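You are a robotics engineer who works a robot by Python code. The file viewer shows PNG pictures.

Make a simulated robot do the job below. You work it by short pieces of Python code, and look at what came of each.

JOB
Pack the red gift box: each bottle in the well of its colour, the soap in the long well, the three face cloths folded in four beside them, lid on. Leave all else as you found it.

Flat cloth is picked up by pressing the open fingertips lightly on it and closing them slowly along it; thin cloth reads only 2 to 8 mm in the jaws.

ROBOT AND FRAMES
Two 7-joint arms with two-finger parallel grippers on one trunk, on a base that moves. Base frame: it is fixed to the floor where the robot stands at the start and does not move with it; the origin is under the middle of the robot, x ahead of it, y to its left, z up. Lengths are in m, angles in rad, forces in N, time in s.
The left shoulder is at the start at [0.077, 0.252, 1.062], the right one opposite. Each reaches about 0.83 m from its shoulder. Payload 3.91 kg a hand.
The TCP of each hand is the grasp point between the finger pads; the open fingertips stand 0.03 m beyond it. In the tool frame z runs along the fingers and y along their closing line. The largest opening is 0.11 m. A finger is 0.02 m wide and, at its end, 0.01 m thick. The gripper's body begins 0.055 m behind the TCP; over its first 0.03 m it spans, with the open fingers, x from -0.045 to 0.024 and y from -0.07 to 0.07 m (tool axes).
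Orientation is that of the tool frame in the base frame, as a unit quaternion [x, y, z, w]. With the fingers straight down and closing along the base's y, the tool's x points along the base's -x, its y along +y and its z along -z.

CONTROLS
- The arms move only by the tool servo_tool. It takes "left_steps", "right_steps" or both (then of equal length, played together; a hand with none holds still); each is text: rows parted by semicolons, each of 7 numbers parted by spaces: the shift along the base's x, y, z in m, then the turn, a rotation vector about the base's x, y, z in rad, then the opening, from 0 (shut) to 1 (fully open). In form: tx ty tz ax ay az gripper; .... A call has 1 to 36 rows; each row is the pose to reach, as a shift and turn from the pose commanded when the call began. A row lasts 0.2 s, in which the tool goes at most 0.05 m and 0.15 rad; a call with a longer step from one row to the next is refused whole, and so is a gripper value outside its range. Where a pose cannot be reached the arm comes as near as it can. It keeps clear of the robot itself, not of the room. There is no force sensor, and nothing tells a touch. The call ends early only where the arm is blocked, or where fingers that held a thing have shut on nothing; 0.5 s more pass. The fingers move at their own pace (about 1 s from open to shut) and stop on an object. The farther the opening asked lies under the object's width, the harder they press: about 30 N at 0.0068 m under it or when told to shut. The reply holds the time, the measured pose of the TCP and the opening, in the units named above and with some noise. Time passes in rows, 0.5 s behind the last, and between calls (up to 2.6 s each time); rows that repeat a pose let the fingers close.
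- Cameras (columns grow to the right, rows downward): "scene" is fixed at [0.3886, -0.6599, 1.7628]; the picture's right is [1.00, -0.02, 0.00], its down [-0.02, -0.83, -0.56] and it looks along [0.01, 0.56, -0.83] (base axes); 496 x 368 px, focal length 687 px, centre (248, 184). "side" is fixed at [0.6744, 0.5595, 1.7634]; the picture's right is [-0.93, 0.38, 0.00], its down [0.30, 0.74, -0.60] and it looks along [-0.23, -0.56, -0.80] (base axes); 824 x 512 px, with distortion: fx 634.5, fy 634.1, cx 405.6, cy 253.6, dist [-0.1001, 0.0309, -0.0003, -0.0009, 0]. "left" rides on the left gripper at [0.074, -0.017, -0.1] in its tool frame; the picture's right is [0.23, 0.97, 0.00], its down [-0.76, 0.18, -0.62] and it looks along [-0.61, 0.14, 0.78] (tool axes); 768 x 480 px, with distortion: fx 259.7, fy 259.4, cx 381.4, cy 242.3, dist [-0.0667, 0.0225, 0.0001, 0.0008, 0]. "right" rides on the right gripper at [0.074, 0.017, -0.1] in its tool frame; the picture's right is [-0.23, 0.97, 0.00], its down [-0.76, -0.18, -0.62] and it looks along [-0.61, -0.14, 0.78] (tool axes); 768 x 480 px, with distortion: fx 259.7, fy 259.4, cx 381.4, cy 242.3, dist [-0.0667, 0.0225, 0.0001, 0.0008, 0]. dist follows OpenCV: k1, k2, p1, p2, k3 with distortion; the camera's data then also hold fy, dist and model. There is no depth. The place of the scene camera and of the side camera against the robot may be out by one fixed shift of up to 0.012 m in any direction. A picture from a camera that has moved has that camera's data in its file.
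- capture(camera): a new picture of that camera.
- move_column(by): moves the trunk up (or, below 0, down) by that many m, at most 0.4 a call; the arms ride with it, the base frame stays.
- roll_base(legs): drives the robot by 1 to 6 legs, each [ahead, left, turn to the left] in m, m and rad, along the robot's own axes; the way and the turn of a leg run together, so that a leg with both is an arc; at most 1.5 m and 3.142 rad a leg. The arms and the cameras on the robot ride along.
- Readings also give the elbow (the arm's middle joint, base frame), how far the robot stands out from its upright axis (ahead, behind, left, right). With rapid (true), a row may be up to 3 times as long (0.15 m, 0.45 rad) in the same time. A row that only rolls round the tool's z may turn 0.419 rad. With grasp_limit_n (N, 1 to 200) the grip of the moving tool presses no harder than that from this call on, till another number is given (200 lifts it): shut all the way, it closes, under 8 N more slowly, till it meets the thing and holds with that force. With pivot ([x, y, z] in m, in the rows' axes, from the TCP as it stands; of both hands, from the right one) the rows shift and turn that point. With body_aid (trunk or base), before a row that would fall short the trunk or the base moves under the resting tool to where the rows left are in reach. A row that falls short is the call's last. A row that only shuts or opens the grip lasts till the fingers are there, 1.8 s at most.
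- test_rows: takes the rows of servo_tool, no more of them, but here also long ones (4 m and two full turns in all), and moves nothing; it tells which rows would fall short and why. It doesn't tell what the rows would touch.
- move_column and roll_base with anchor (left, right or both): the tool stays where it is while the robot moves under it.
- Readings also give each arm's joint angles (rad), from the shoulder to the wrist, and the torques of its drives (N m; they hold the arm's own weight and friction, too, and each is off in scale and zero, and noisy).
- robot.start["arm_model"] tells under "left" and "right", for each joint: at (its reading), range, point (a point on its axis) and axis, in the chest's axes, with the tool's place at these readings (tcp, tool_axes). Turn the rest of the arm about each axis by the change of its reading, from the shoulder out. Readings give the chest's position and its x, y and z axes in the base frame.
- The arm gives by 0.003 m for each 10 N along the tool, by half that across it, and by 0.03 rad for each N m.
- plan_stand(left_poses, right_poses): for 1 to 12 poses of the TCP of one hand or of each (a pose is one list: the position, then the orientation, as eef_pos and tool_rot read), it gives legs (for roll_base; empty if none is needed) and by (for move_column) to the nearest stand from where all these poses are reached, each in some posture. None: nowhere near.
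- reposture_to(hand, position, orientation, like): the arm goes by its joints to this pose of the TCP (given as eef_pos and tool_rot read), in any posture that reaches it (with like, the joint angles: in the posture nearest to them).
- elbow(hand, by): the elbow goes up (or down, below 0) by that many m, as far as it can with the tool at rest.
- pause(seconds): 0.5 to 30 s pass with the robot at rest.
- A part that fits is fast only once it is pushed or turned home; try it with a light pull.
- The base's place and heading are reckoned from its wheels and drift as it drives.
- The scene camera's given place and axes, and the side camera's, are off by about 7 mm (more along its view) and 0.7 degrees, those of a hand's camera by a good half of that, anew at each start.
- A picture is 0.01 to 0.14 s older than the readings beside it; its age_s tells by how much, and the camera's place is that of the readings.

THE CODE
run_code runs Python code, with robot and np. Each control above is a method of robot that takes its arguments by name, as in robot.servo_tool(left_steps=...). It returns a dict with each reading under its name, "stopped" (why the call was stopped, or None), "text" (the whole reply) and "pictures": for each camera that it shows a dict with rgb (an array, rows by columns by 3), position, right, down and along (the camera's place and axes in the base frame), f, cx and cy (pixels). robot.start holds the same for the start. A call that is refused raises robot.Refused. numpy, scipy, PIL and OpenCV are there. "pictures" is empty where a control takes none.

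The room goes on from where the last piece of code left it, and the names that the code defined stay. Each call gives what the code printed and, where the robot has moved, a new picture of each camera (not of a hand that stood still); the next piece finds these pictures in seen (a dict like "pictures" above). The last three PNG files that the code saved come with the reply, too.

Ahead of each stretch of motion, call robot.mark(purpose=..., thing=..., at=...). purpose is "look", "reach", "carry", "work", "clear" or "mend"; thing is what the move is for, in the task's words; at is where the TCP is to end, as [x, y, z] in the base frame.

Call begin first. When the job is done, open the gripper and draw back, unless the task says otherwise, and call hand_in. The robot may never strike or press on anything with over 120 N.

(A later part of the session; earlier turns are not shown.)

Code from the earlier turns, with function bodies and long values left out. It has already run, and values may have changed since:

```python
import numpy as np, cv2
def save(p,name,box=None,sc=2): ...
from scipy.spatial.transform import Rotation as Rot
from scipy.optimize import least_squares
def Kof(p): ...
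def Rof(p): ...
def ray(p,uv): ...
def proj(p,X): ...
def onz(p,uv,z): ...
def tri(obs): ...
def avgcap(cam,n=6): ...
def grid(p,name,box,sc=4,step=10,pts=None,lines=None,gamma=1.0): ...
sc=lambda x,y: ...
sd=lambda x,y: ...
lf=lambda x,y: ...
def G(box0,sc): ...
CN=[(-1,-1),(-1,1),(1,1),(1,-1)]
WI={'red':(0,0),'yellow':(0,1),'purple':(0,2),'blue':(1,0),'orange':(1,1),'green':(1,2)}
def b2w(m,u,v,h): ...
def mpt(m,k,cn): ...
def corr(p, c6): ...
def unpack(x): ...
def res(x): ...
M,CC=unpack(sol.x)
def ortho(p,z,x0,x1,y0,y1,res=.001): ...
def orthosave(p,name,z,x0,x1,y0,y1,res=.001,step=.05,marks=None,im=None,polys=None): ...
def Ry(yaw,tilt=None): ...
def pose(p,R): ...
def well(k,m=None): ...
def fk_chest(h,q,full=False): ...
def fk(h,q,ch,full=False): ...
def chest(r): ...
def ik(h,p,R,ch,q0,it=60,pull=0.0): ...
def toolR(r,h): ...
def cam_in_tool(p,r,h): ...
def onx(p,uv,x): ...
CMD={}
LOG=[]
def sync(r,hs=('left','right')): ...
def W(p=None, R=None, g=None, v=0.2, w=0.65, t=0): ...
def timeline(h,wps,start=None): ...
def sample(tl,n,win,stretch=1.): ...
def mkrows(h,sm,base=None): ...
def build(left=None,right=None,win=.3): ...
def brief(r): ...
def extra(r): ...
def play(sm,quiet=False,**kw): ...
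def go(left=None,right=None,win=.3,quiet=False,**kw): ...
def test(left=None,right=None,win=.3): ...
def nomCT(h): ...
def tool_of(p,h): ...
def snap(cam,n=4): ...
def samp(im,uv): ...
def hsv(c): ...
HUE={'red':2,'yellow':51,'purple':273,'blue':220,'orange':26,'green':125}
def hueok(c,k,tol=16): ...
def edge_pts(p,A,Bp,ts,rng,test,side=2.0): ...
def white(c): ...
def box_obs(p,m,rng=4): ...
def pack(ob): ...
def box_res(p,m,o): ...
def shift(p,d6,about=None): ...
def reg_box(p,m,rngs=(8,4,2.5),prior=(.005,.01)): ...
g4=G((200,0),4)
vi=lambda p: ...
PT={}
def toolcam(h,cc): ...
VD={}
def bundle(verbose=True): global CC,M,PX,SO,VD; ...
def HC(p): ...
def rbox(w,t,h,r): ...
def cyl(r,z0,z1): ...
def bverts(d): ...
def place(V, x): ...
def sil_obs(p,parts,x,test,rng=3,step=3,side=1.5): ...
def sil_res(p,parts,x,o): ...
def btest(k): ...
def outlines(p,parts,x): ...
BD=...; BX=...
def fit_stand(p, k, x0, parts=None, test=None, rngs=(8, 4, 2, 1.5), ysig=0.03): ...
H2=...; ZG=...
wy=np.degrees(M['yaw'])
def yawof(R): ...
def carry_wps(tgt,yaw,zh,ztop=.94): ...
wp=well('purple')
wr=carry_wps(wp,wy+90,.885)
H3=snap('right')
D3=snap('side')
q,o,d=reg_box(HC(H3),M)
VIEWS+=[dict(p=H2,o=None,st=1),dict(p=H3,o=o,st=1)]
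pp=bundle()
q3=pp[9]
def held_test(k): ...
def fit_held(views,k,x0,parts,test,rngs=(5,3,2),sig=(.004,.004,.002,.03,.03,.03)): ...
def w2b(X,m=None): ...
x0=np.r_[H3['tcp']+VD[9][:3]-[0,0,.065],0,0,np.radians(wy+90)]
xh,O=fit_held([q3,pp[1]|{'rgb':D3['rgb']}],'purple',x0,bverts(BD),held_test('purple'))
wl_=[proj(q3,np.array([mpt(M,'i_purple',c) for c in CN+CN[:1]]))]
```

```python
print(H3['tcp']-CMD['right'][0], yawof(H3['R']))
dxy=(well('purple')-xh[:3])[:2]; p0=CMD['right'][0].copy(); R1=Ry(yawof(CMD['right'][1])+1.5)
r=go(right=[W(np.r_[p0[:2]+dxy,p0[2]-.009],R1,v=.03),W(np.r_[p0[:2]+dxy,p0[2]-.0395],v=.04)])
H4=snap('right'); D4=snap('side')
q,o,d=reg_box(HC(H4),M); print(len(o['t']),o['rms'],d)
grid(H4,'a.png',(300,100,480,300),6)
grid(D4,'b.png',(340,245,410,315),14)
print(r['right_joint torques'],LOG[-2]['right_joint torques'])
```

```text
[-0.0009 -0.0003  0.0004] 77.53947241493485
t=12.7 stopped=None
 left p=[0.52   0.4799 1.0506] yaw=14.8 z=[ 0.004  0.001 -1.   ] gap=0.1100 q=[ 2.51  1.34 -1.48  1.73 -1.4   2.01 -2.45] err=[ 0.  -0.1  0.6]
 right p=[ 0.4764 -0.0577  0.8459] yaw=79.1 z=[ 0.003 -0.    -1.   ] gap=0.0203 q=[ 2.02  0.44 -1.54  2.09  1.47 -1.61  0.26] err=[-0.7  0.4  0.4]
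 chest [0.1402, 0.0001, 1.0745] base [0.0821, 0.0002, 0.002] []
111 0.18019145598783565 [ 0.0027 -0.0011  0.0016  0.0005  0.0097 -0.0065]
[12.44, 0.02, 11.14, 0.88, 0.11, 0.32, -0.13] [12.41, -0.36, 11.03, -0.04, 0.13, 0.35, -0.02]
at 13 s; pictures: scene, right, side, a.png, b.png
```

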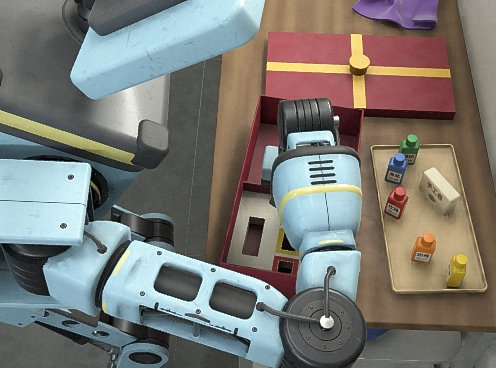

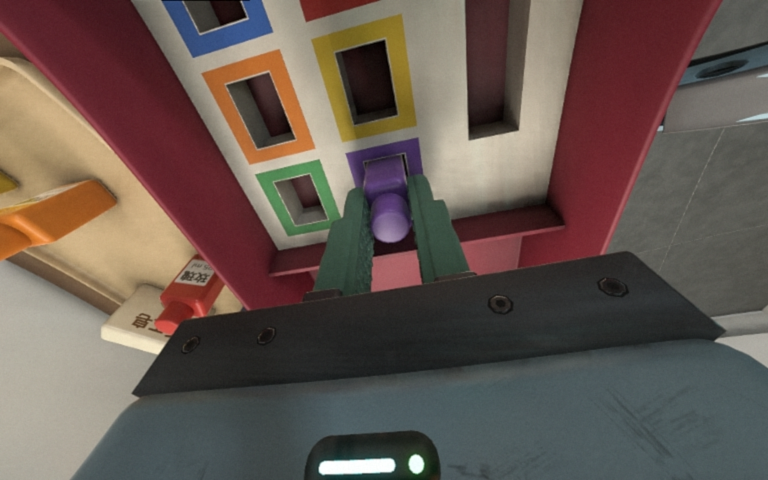

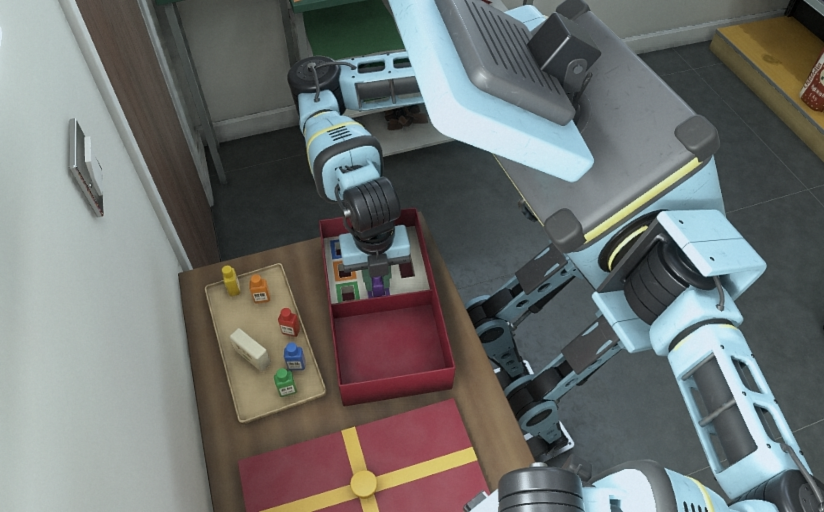

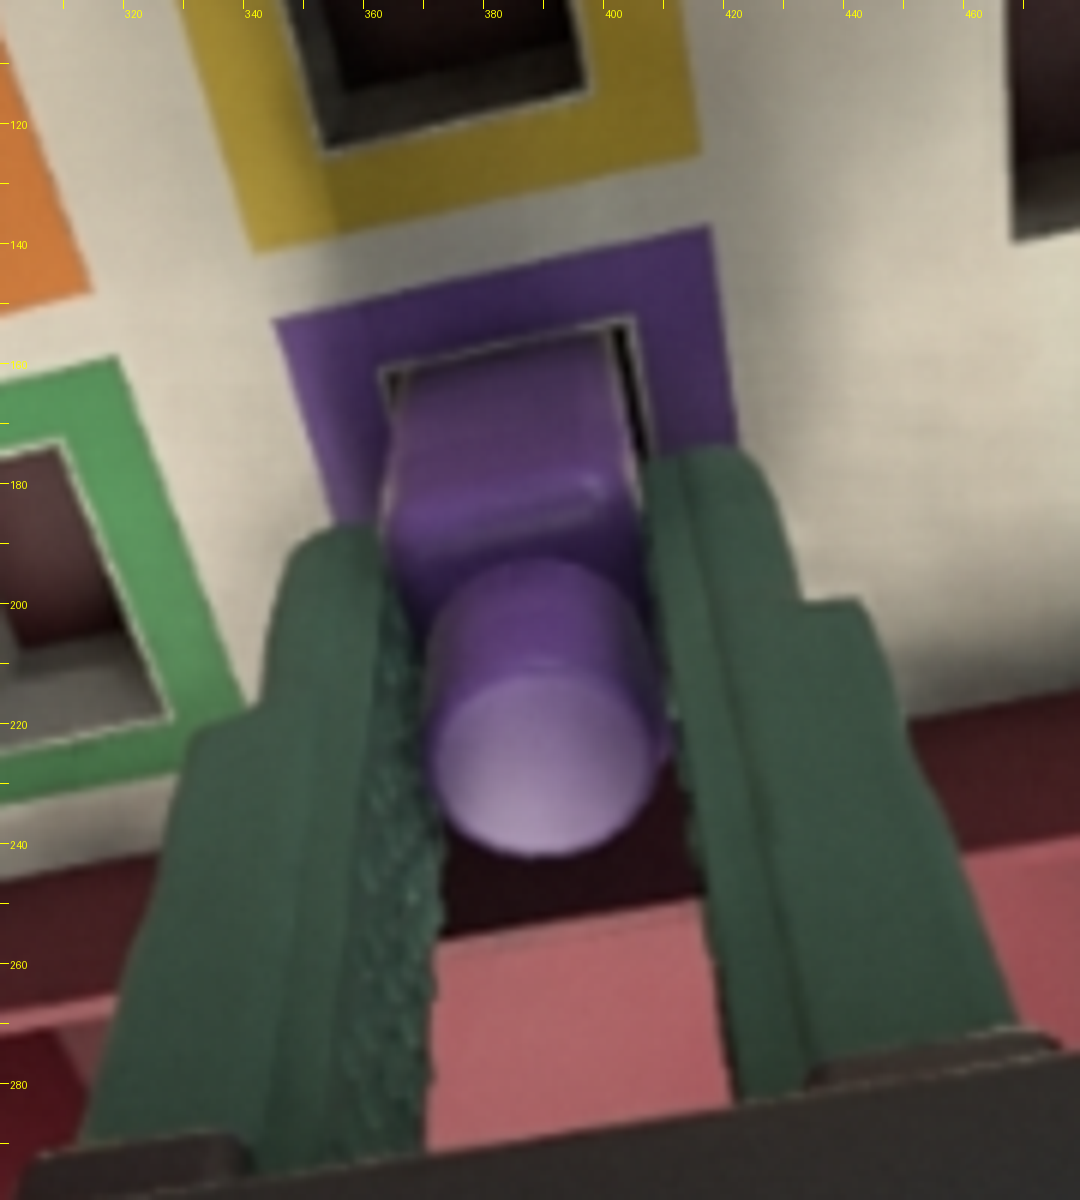

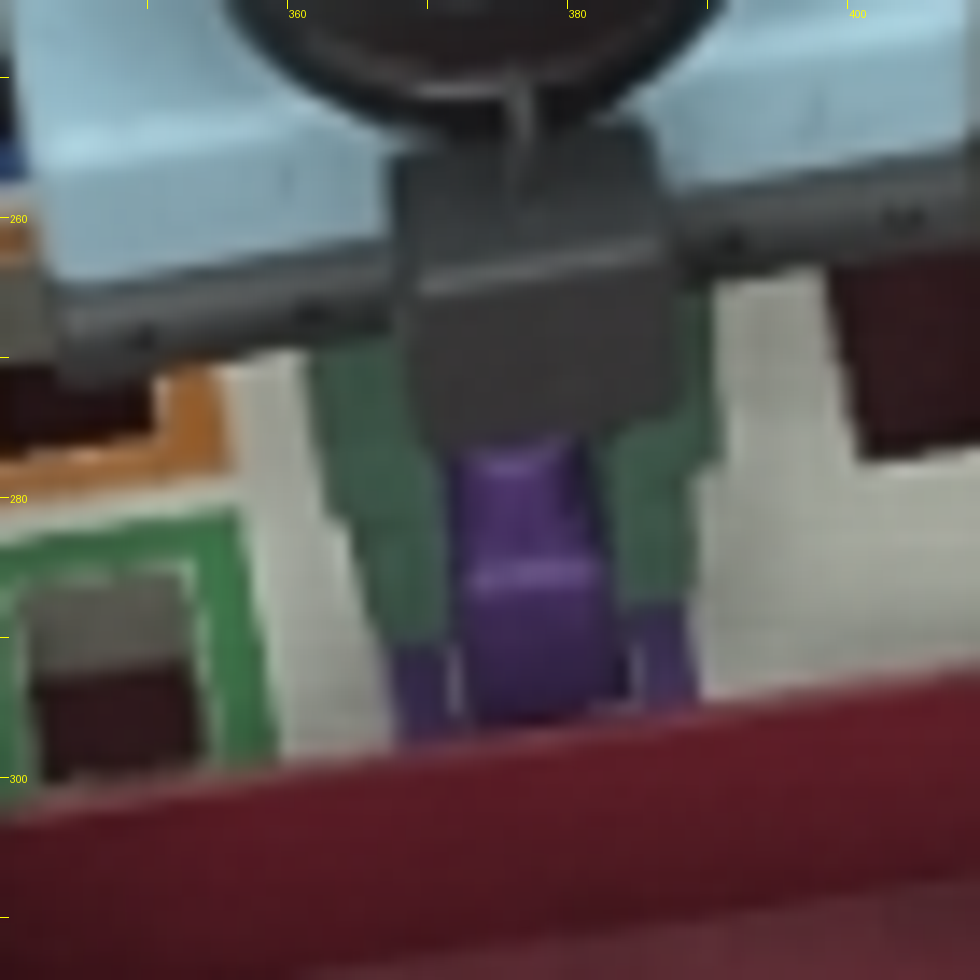

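```python
VIEWS.append(dict(p=H4,o=o,st=1))
def release(g=.029,h='right'):
    robot.mark(purpose='clear',thing=CUR[0],at=[float(v) for v in CMD[h][0]])
    return go(**{h:[W(g=g,t=.01)]},win=0,quiet=True)
def hover_wps(tgt,yaw,g,zh=.9,ztop=.92):
    p0,R0,_=CMD['right']; y0=yawof(R0); d=np.r_[tgt[:2]-p0[:2],0]
    at=lambda f,z:np.r_[(p0+d*f)[:2],z]
    return [W(at(0,.895),v=.15),W(at(.08,ztop),Ry(y0+.15*(yaw-y0))),W(at(.85,ztop),Ry(y0+.9*(yaw-y0)),g),W(at(1,zh),Ry(yaw),v=.12)]
OFFT=np.array([.0015,-.002,0])
CUR=['purple bottle']
def next_bottle(k,yaw=None,g=.034,rel=.029):
    release(rel); CUR[0]=k+' bottle'
    t=BX[k][:3]+OFFT; yaw=np.degrees(BX[k][5]) if yaw is None else yaw
    robot.mark(purpose='reach',thing=CUR[0],at=[float(t[0]),float(t[1]),ZG])
    r=go(right=hover_wps(t,yaw,g))
    Hh=snap('right'); x0=BX[k].copy(); x0[:3]+=OFFT; x0[2]=.7795
    x,n,e=fit_stand(HC(Hh),k,x0,rngs=(6,3,2,1.5)); print(k,x,np.degrees(x[5]),n,e,'vs tcp',x[:2]-Hh['tcp'][:2])
    grid(Hh,'a.png',(280,80,500,260),5,lines=outlines(HC(Hh),bverts(BD),x))
    return Hh,x
Hh,x=next_bottle('green')
```

```text
t=16.6 stopped=None
 left p=[0.52   0.4798 1.0506] yaw=14.8 z=[ 0.004  0.001 -1.   ] gap=0.1100 q=[ 2.52  1.33 -1.47  1.72 -1.4   2.02 -2.45] err=[ 0.  -0.2  0.6]
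 right p=[0.6876 0.0599 0.8999] yaw=-3.6 z=[-0.006 -0.002 -1.   ] gap=0.0323 q=[ 2.16 -0.17 -1.5   0.76  1.54 -1.64  0.99] err=[-1.   0.1 -0.1]
 chest [0.1409, 0.0001, 1.0711] base [0.0821, 0.0002, 0.002] []
green [ 0.6892  0.0596  0.7795  0.      0.     -0.0753] -4.313325296990551 23 0.19262076413867857 vs tcp [ 0.0017 -0.0002]
at 17 s; pictures: scene, right, side, a.png
```

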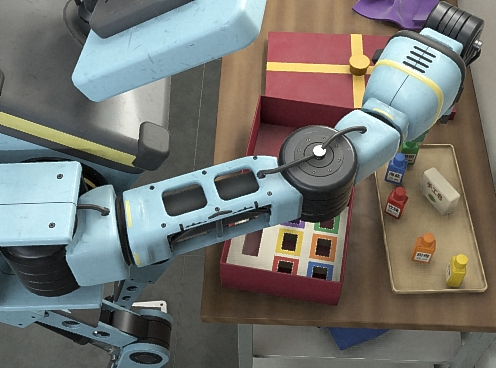

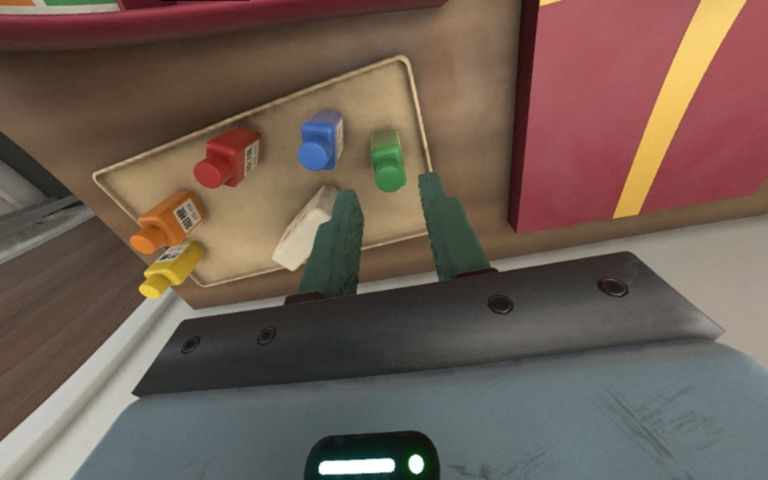

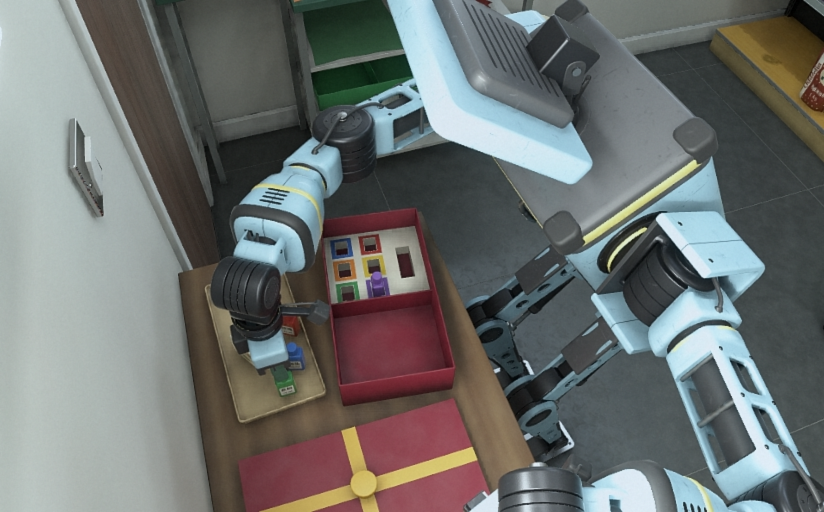

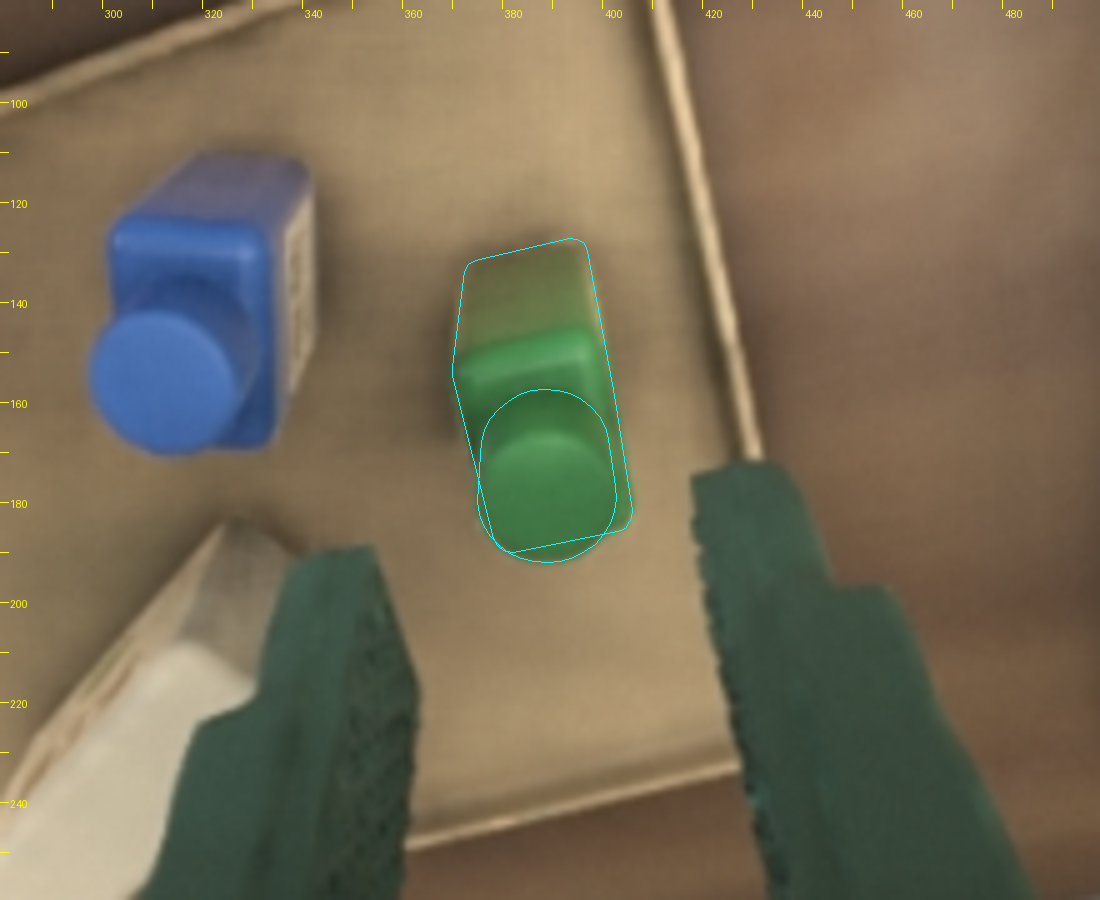

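```python
OFFW=np.array([-.0006,.0016,0])
def grip(Hh,x,yaw=None,zg=ZG,lim=12):
    p0=CMD['right'][0]; t=p0[:2]+(x[:2]-Hh['tcp'][:2]); yaw=np.degrees(x[5]) if yaw is None else yaw
    go(right=[W([*t,p0[2]-.012],Ry(yaw),v=.08),W([*t,zg],v=.09)],quiet=True)
    r=go(right=[W(g=0,t=.01)],win=0,grasp_limit_n=lim,quiet=True); print('gap',r['right_finger_gap']); return r
def measure(k,tgt,yawb,parts,test,drop=.065,side=True):
    Hh=snap('right'); Dd=snap('side')
    q,o,d=reg_box(shift(HC(Hh),VD[9],Hh['tcp']),M,prior=(.003,.005)); print('reg',len(o['t']),round(o['rms'],2),d)
    tcp,R=tool_of(Hh,'right'); cw=HC(Hh); T=Rof(q).T@Rof(cw); tw=q['position']+T@(tcp-cw['position']); Rw=Rot.from_matrix(T)*R
    print('tool in world',tw,round(yawof(Rw),2),Rw.apply([0,0,1]))
    x0=np.r_[tw-[0,0,drop],0,0,np.radians(yawb+yawof(Rw)-yawof(CMD['right'][1]))]
    vs=[q]+([pp[1]|{'rgb':Dd['rgb']}] if side else [])
    xh,O=fit_held(vs,k,x0,parts,test,rngs=(4,2.5,2),sig=(.002,.002,.001,.01,.01,.02))
    print('foot',xh,'yaw',np.degrees(xh[5]).round(2),'off (u,v,h) mm',((w2b(xh)-w2b(tgt))*1000).round(1),[len(o) for o in O])
    ik_='i_'+k if k in WI else k
    grid(q,'a.png',(330,105,450,255) if k in WI else (300,60,480,280),8 if k in WI else 5,lines=outlines(q,parts,xh)+[proj(q,np.array([mpt(M,ik_,c) for c in CN+CN[:1]]))],pts=O[0][:,4:6])
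    c=proj(pp[1],xh[:3]).astype(int); grid(Dd,'b.png',(c[0]-30,c[1]-40,c[0]+30,c[1]+25),14,lines=outlines(pp[1],parts,xh))
    return xh,Hh,q
def carry(k,yaw=None,zh=.879):
    t=well(k)+OFFW; yaw=wy+90.7 if yaw is None else yaw
    robot.mark(purpose='carry',thing=CUR[0],at=[float(t[0]),float(t[1]),ZG])
    r=go(right=carry_wps(t,yaw,zh))
    return measure(k,well(k),wy+90.7,bverts(BD),held_test(k))
wy=np.degrees(M['yaw'])
grip(Hh,x); xh,Hh,q=carry('green')
```

```text
gap 0.0204
t=22.3 stopped=None
 left p=[0.52   0.4799 1.0507] yaw=14.8 z=[ 0.004  0.001 -1.   ] gap=0.1100 q=[ 2.51  1.34 -1.47  1.72 -1.4   2.01 -2.45] err=[ 0.  -0.1  0.7]
 right p=[ 0.5303 -0.0698  0.8789] yaw=78.3 z=[ 0.001 -0.002 -1.   ] gap=0.0204 q=[ 2.08  0.45 -1.48  1.93  1.54 -1.65  0.1 ] err=[-0.6  0.1 -0.1]
 chest [0.1409, 0.0004, 1.072] base [0.0821, 0.0002, 0.002] []
reg 96 0.12 [ 0.0004  0.0001  0.0005  0.0017  0.0057 -0.0003]
tool in world [ 0.5315 -0.071   0.881 ] 78.04 [-0.0085 -0.0015 -1.    ]
foot [ 0.5313 -0.0728  0.816  -0.0027 -0.0151  1.4067] yaw 80.6 off (u,v,h) mm [ 0.  -1.3 13.7] [67, 20]
at 22 s; pictures: scene, right, side, a.png, b.png
```

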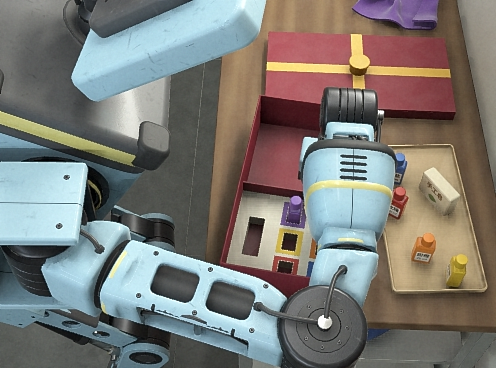

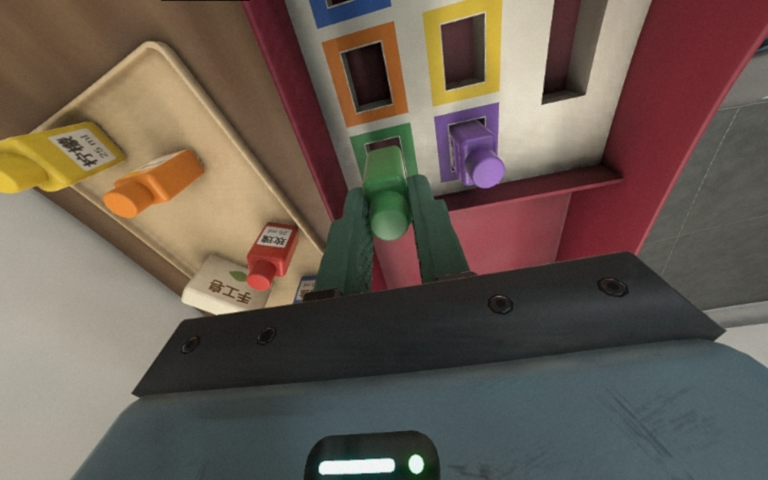

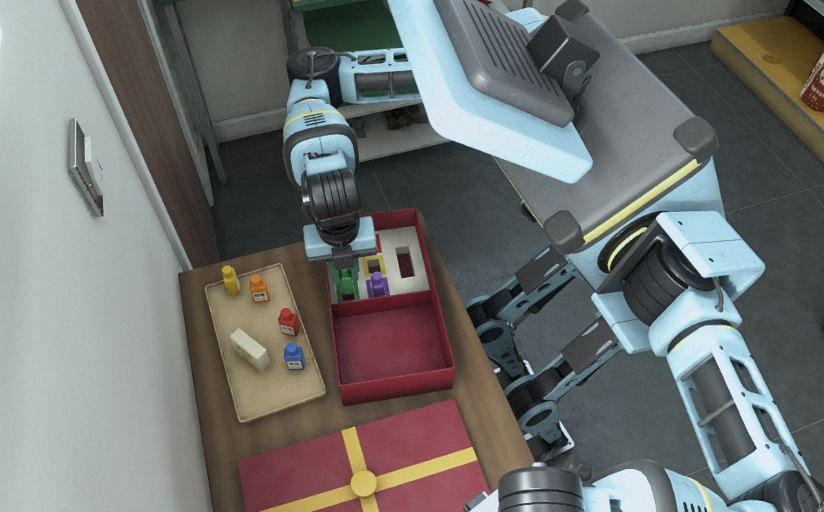

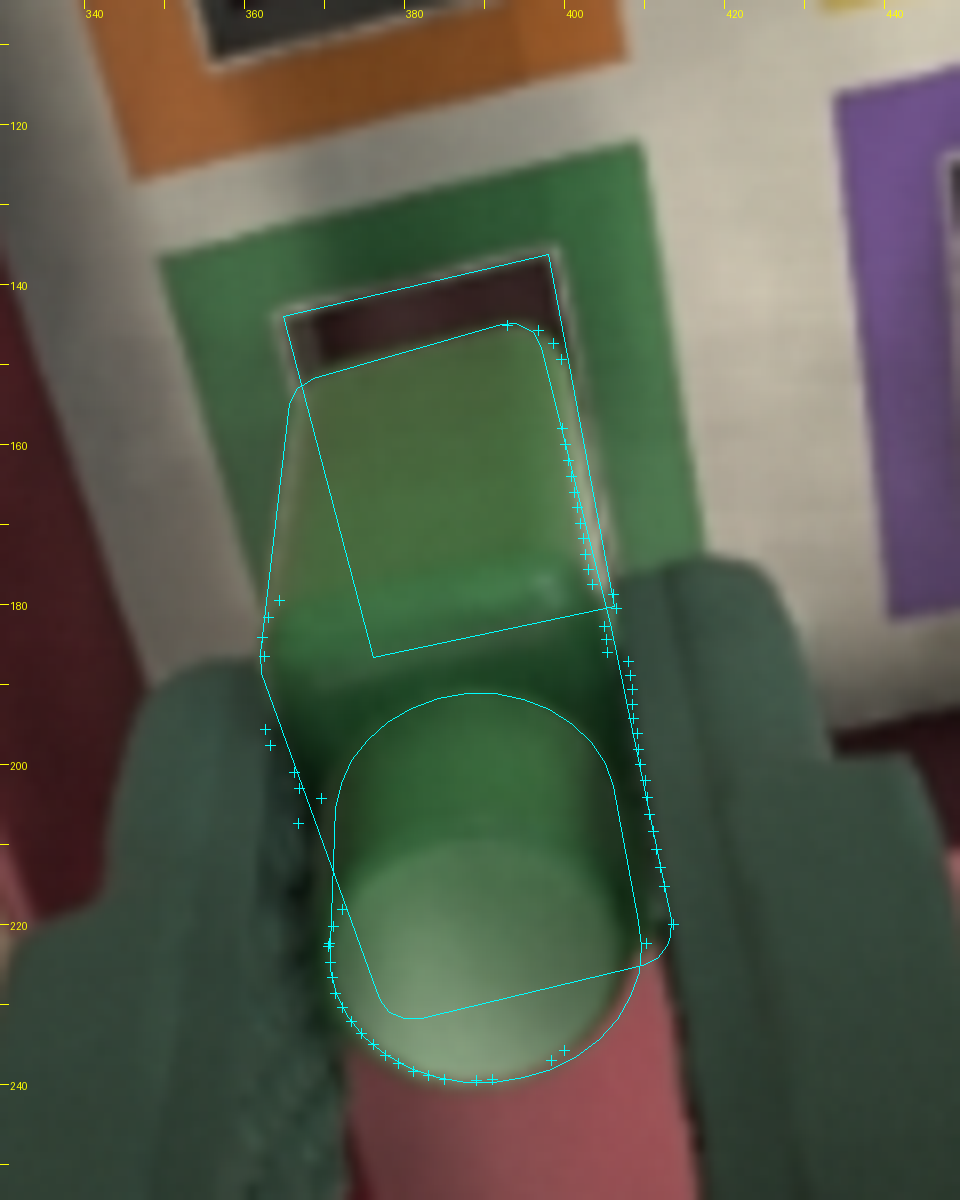

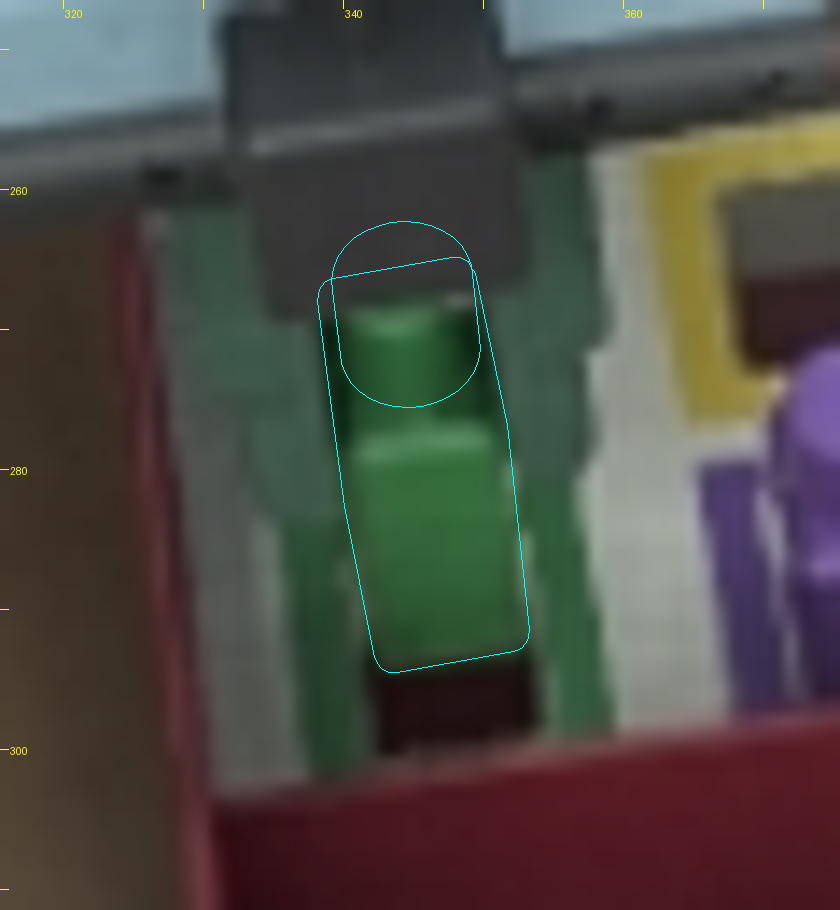

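```python
def insert(du,dv,dyaw,dz,box=(300,100,480,300)):
    c,s_=np.cos(M['yaw']),np.sin(M['yaw']); d=np.array([c*du-s_*dv,s_*du+c*dv])
    p0=CMD['right'][0].copy(); R1=Ry(yawof(CMD['right'][1])+dyaw)
    r=go(right=[W(np.r_[p0[:2]+d,p0[2]-.006],R1,v=.025),W(np.r_[p0[:2]+d,p0[2]-dz],v=.04)])
    Hh=snap('right'); grid(Hh,'a.png',box,5); return Hh
Hh=insert(0,.0012,.4,.0345)
```

```text
t=24.2 stopped=None
 left p=[0.52   0.4799 1.0506] yaw=14.8 z=[ 0.004  0.001 -1.   ] gap=0.1100 q=[ 2.51  1.34 -1.47  1.72 -1.4   2.01 -2.45] err=[ 0.  -0.1  0.6]
 right p=[ 0.5309 -0.0687  0.8449] yaw=78.9 z=[ 0.001 -0.002 -1.   ] gap=0.0204 q=[ 2.02  0.45 -1.52  1.92  1.47 -1.61  0.09] err=[-0.3  0.   0.4]
 chest [0.1408, 0.0004, 1.0721] base [0.0821, 0.0002, 0.002] []
at 24 s; pictures: scene, right, side, a.png
```

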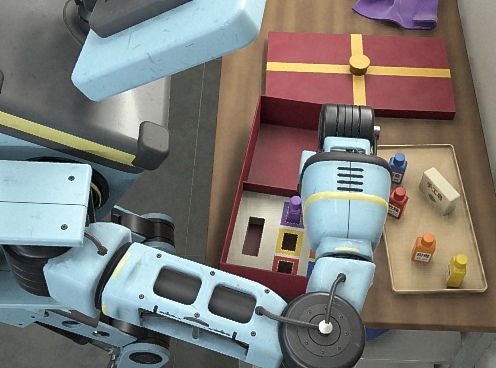

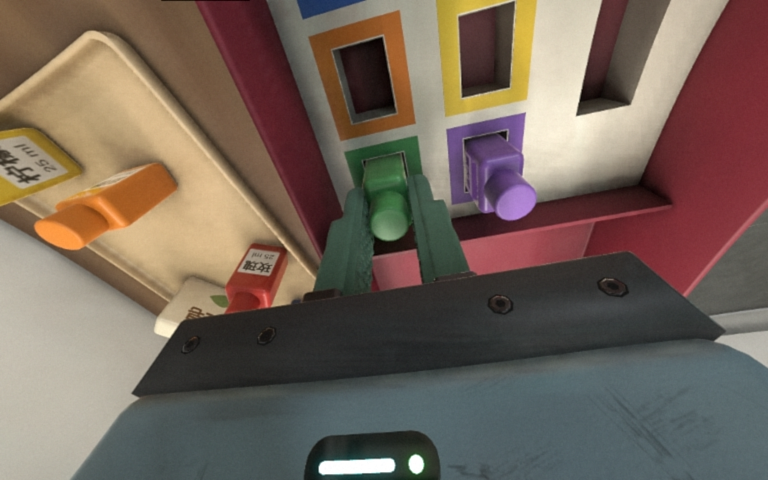

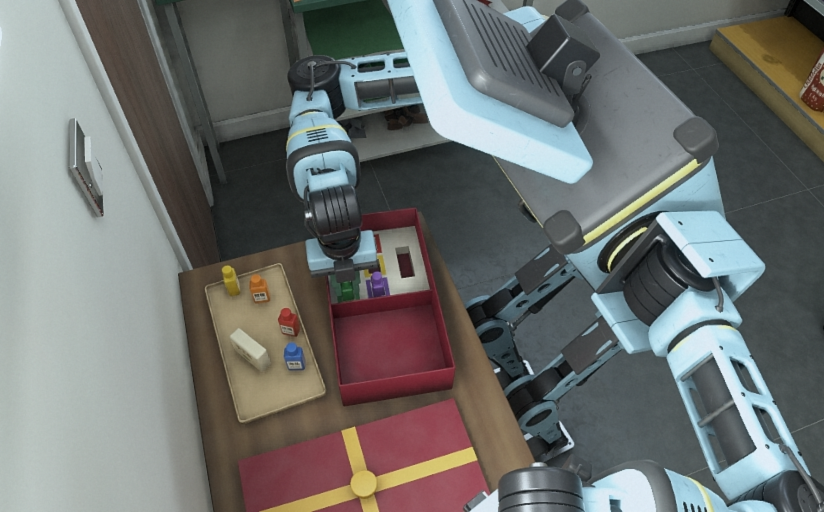

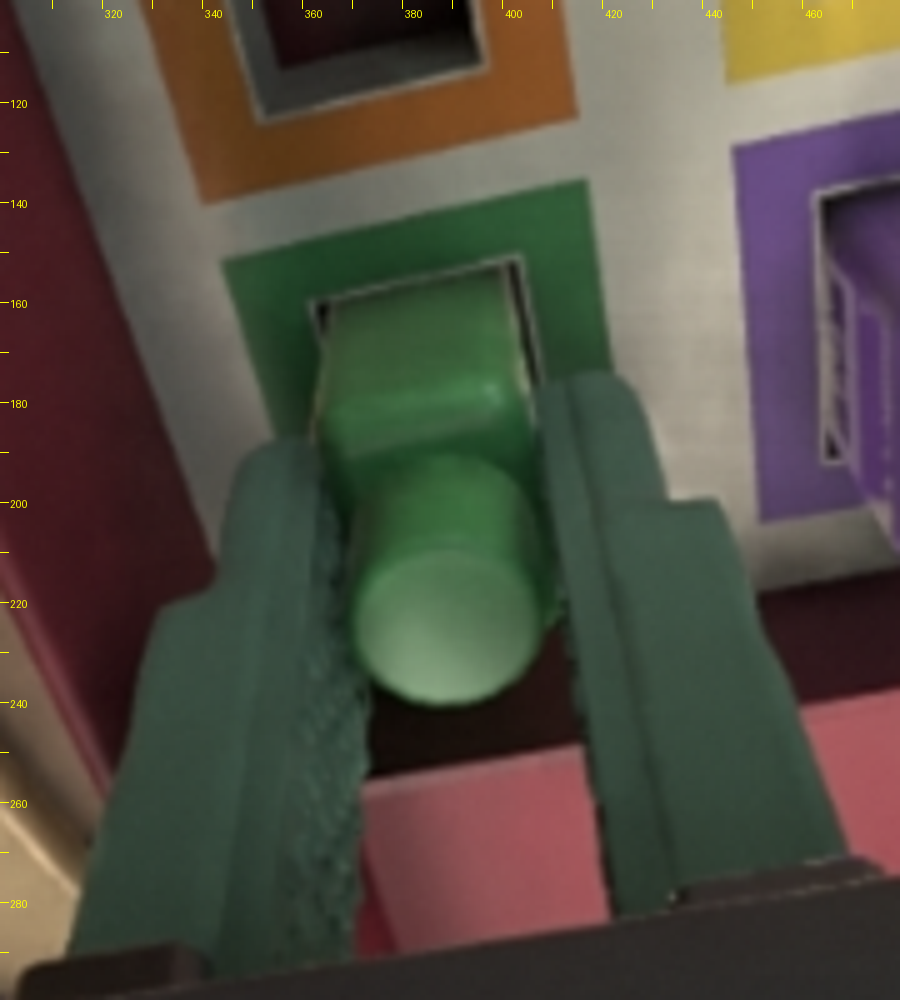

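```python
Hh,x=next_bottle('yellow',rel=.027)
```

```text
t=27.1 stopped=None
 left p=[0.5198 0.48   1.0505] yaw=14.8 z=[ 0.004  0.001 -1.   ] gap=0.1100 q=[ 2.51  1.34 -1.47  1.72 -1.4   2.01 -2.45] err=[-0.2 -0.   0.5]
 right p=[ 0.7257 -0.1763  0.8997] yaw=79.4 z=[-0.002 -0.001 -1.   ] gap=0.0341 q=[ 2.13  0.4  -1.46  1.12  1.52 -1.66 -0.67] err=[-0.6 -0.2 -0.3]
 chest [0.1408, 0.0004, 1.0723] base [0.0821, 0.0002, 0.002] []
yellow [ 0.7245 -0.176   0.7795  0.      0.      1.4362] 82.28973493126504 44 0.4662964156679523 vs tcp [-0.0012  0.0005]
at 27 s; pictures: scene, right, side, a.png
```

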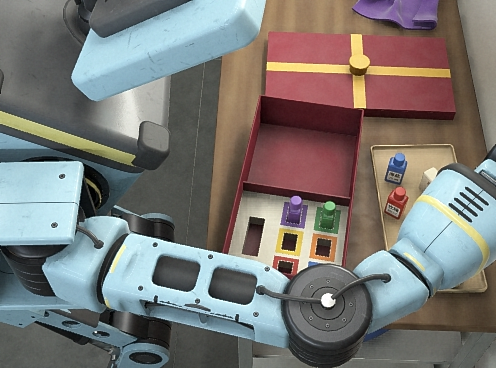

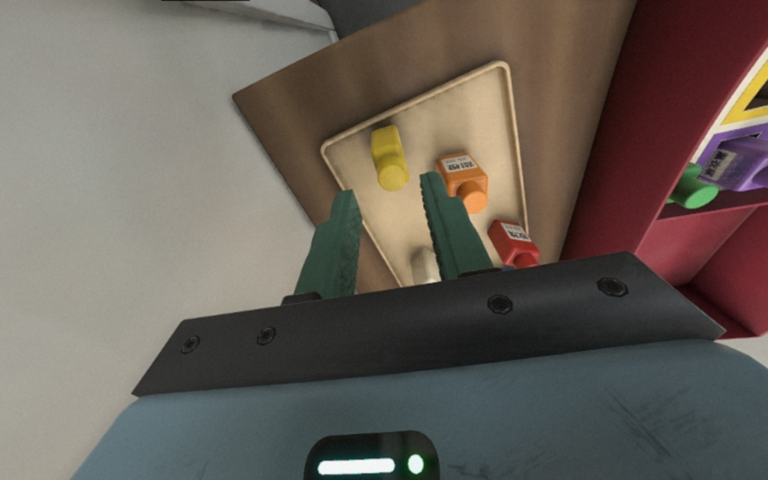

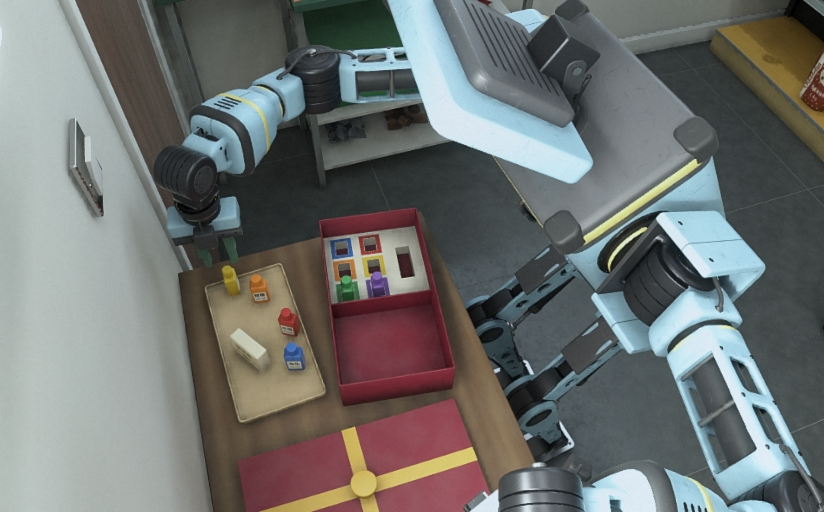

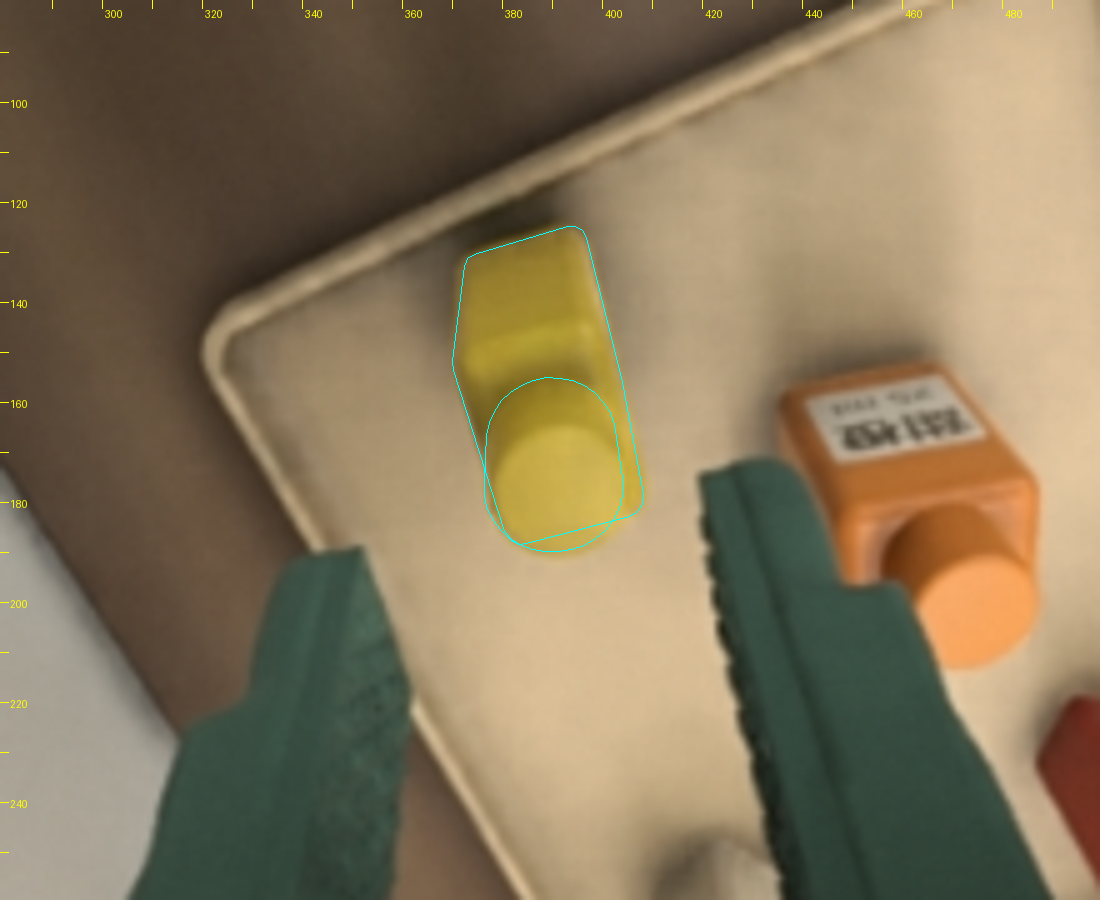

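```python
OFFW=np.array([-.0005,.0022,0])
grip(Hh,x,yaw=81.5); xh,Hh,q=carry('yellow',yaw=78.7)
```

```text
gap 0.0204
t=33.3 stopped=None
 left p=[0.5198 0.4799 1.0506] yaw=14.8 z=[ 0.004  0.001 -1.   ] gap=0.1100 q=[ 2.51  1.34 -1.47  1.72 -1.4   2.01 -2.45] err=[-0.2 -0.1  0.6]
 right p=[ 0.4655 -0.1087  0.8789] yaw=78.7 z=[ 0.002  0.004 -1.   ] gap=0.0203 q=[ 2.07  0.6  -1.48  2.22  1.56 -1.64  0.24] err=[-0.5 -0.3 -0.1]
 chest [0.1408, 0.0002, 1.0721] base [0.0821, 0.0002, 0.002] []
reg 116 0.11 [ 0.0005 -0.     -0.     -0.0006  0.0035 -0.0009]
tool in world [ 0.4671 -0.1103  0.8802] 78.32 [-0.0052  0.0008 -1.    ]
foot [ 0.4668 -0.1097  0.8134 -0.018   0.0435  1.3674] yaw 78.35 off (u,v,h) mm [ 0.1  0.9 11.1] [95, 29]
at 33 s; pictures: scene, right, side, a.png, b.png
```

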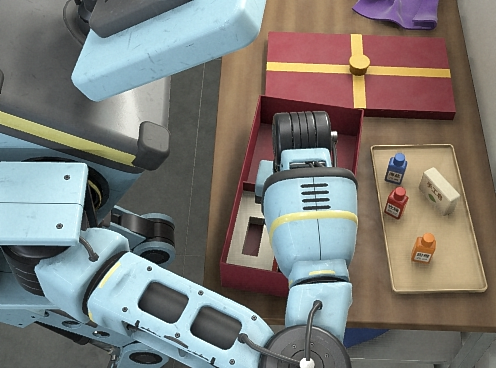

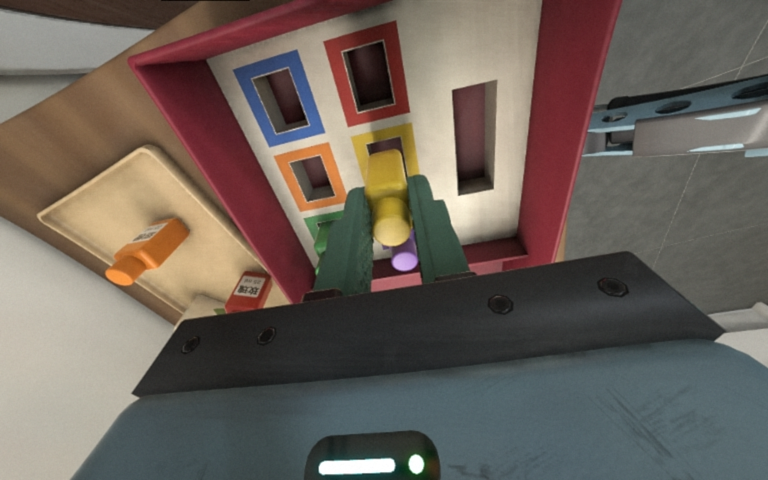

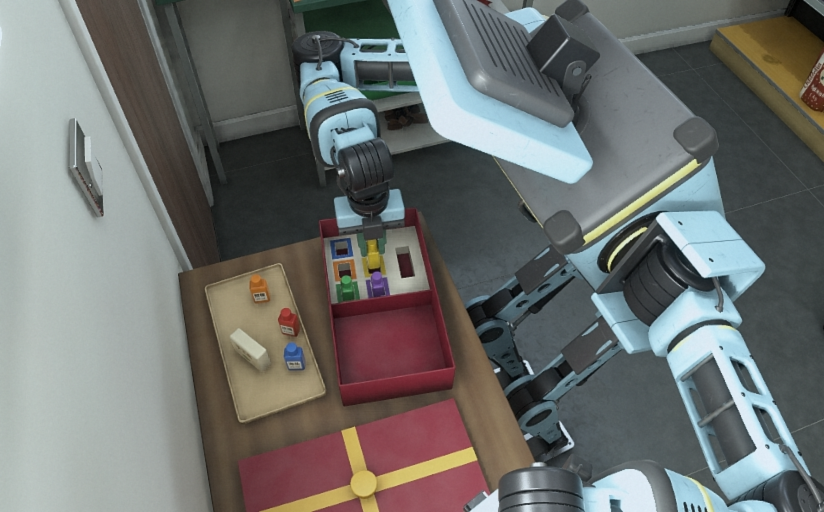

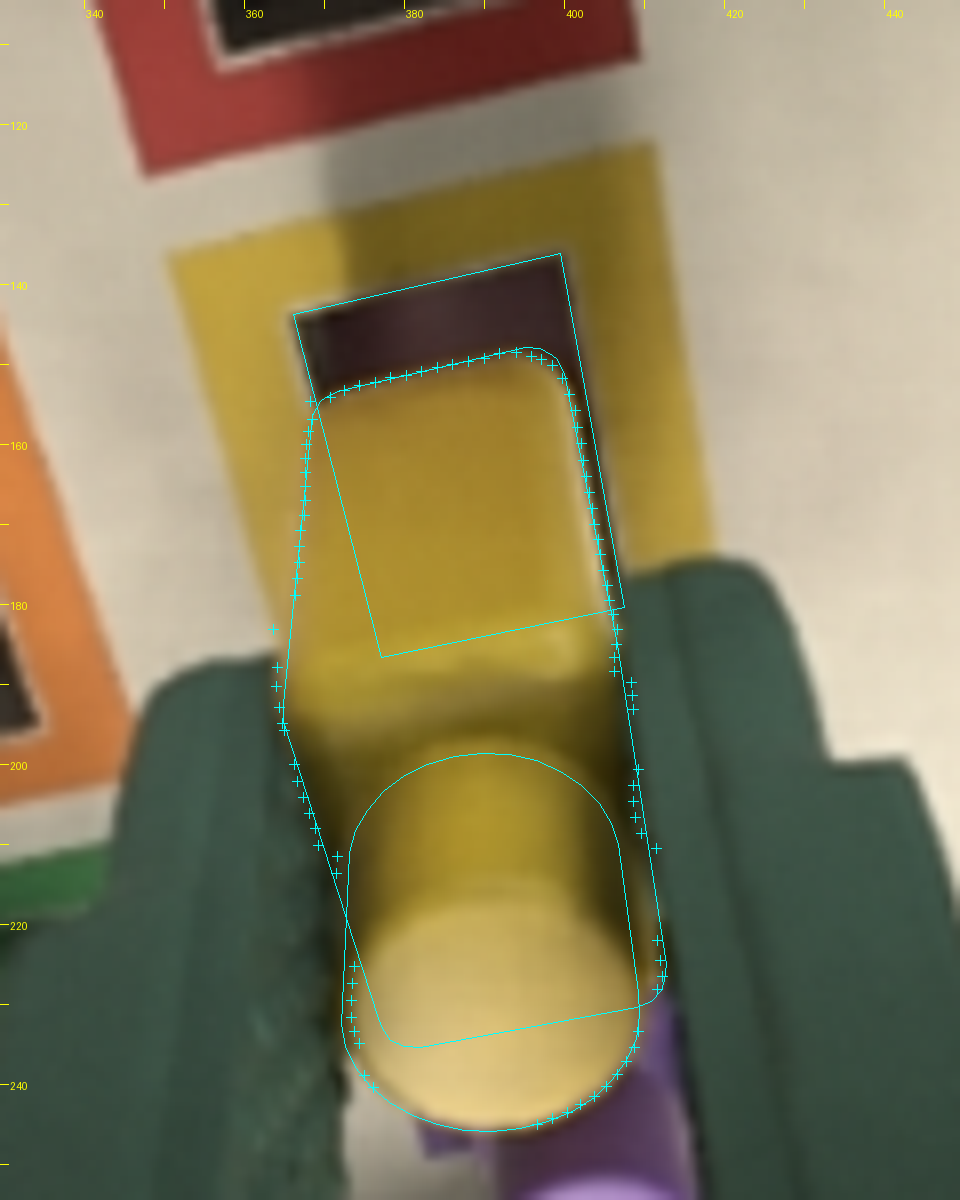

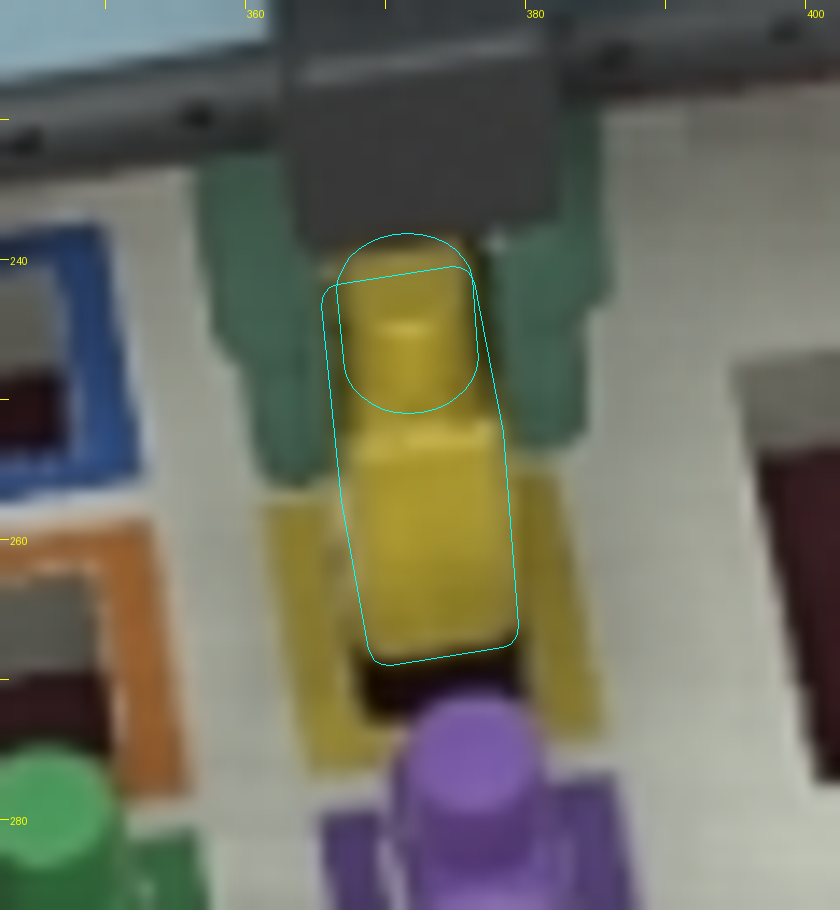

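```python
print(Rot.from_rotvec(xh[3:]).apply([0,0,1]))
Hh=insert(0,-.0012,-.3,.0325)
```

```text
[0.0206 0.0383 0.9991]
t=34.9 stopped=None
 left p=[0.5187 0.4803 1.0503] yaw=14.8 z=[ 0.004  0.001 -1.   ] gap=0.1100 q=[ 2.51  1.34 -1.47  1.72 -1.4   2.01 -2.45] err=[-1.3  0.3  0.3]
 right p=[ 0.4652 -0.1091  0.8543] yaw=78.2 z=[ 0.015  0.004 -1.   ] gap=0.0209 q=[ 2.02  0.61 -1.52  2.22  1.48 -1.62  0.24] err=[-0.6  0.5  7.8]
 chest [0.1403, 0.0006, 1.072] base [0.0822, 0.0003, 0.002] []
at 35 s; pictures: scene, right, side, a.png
```

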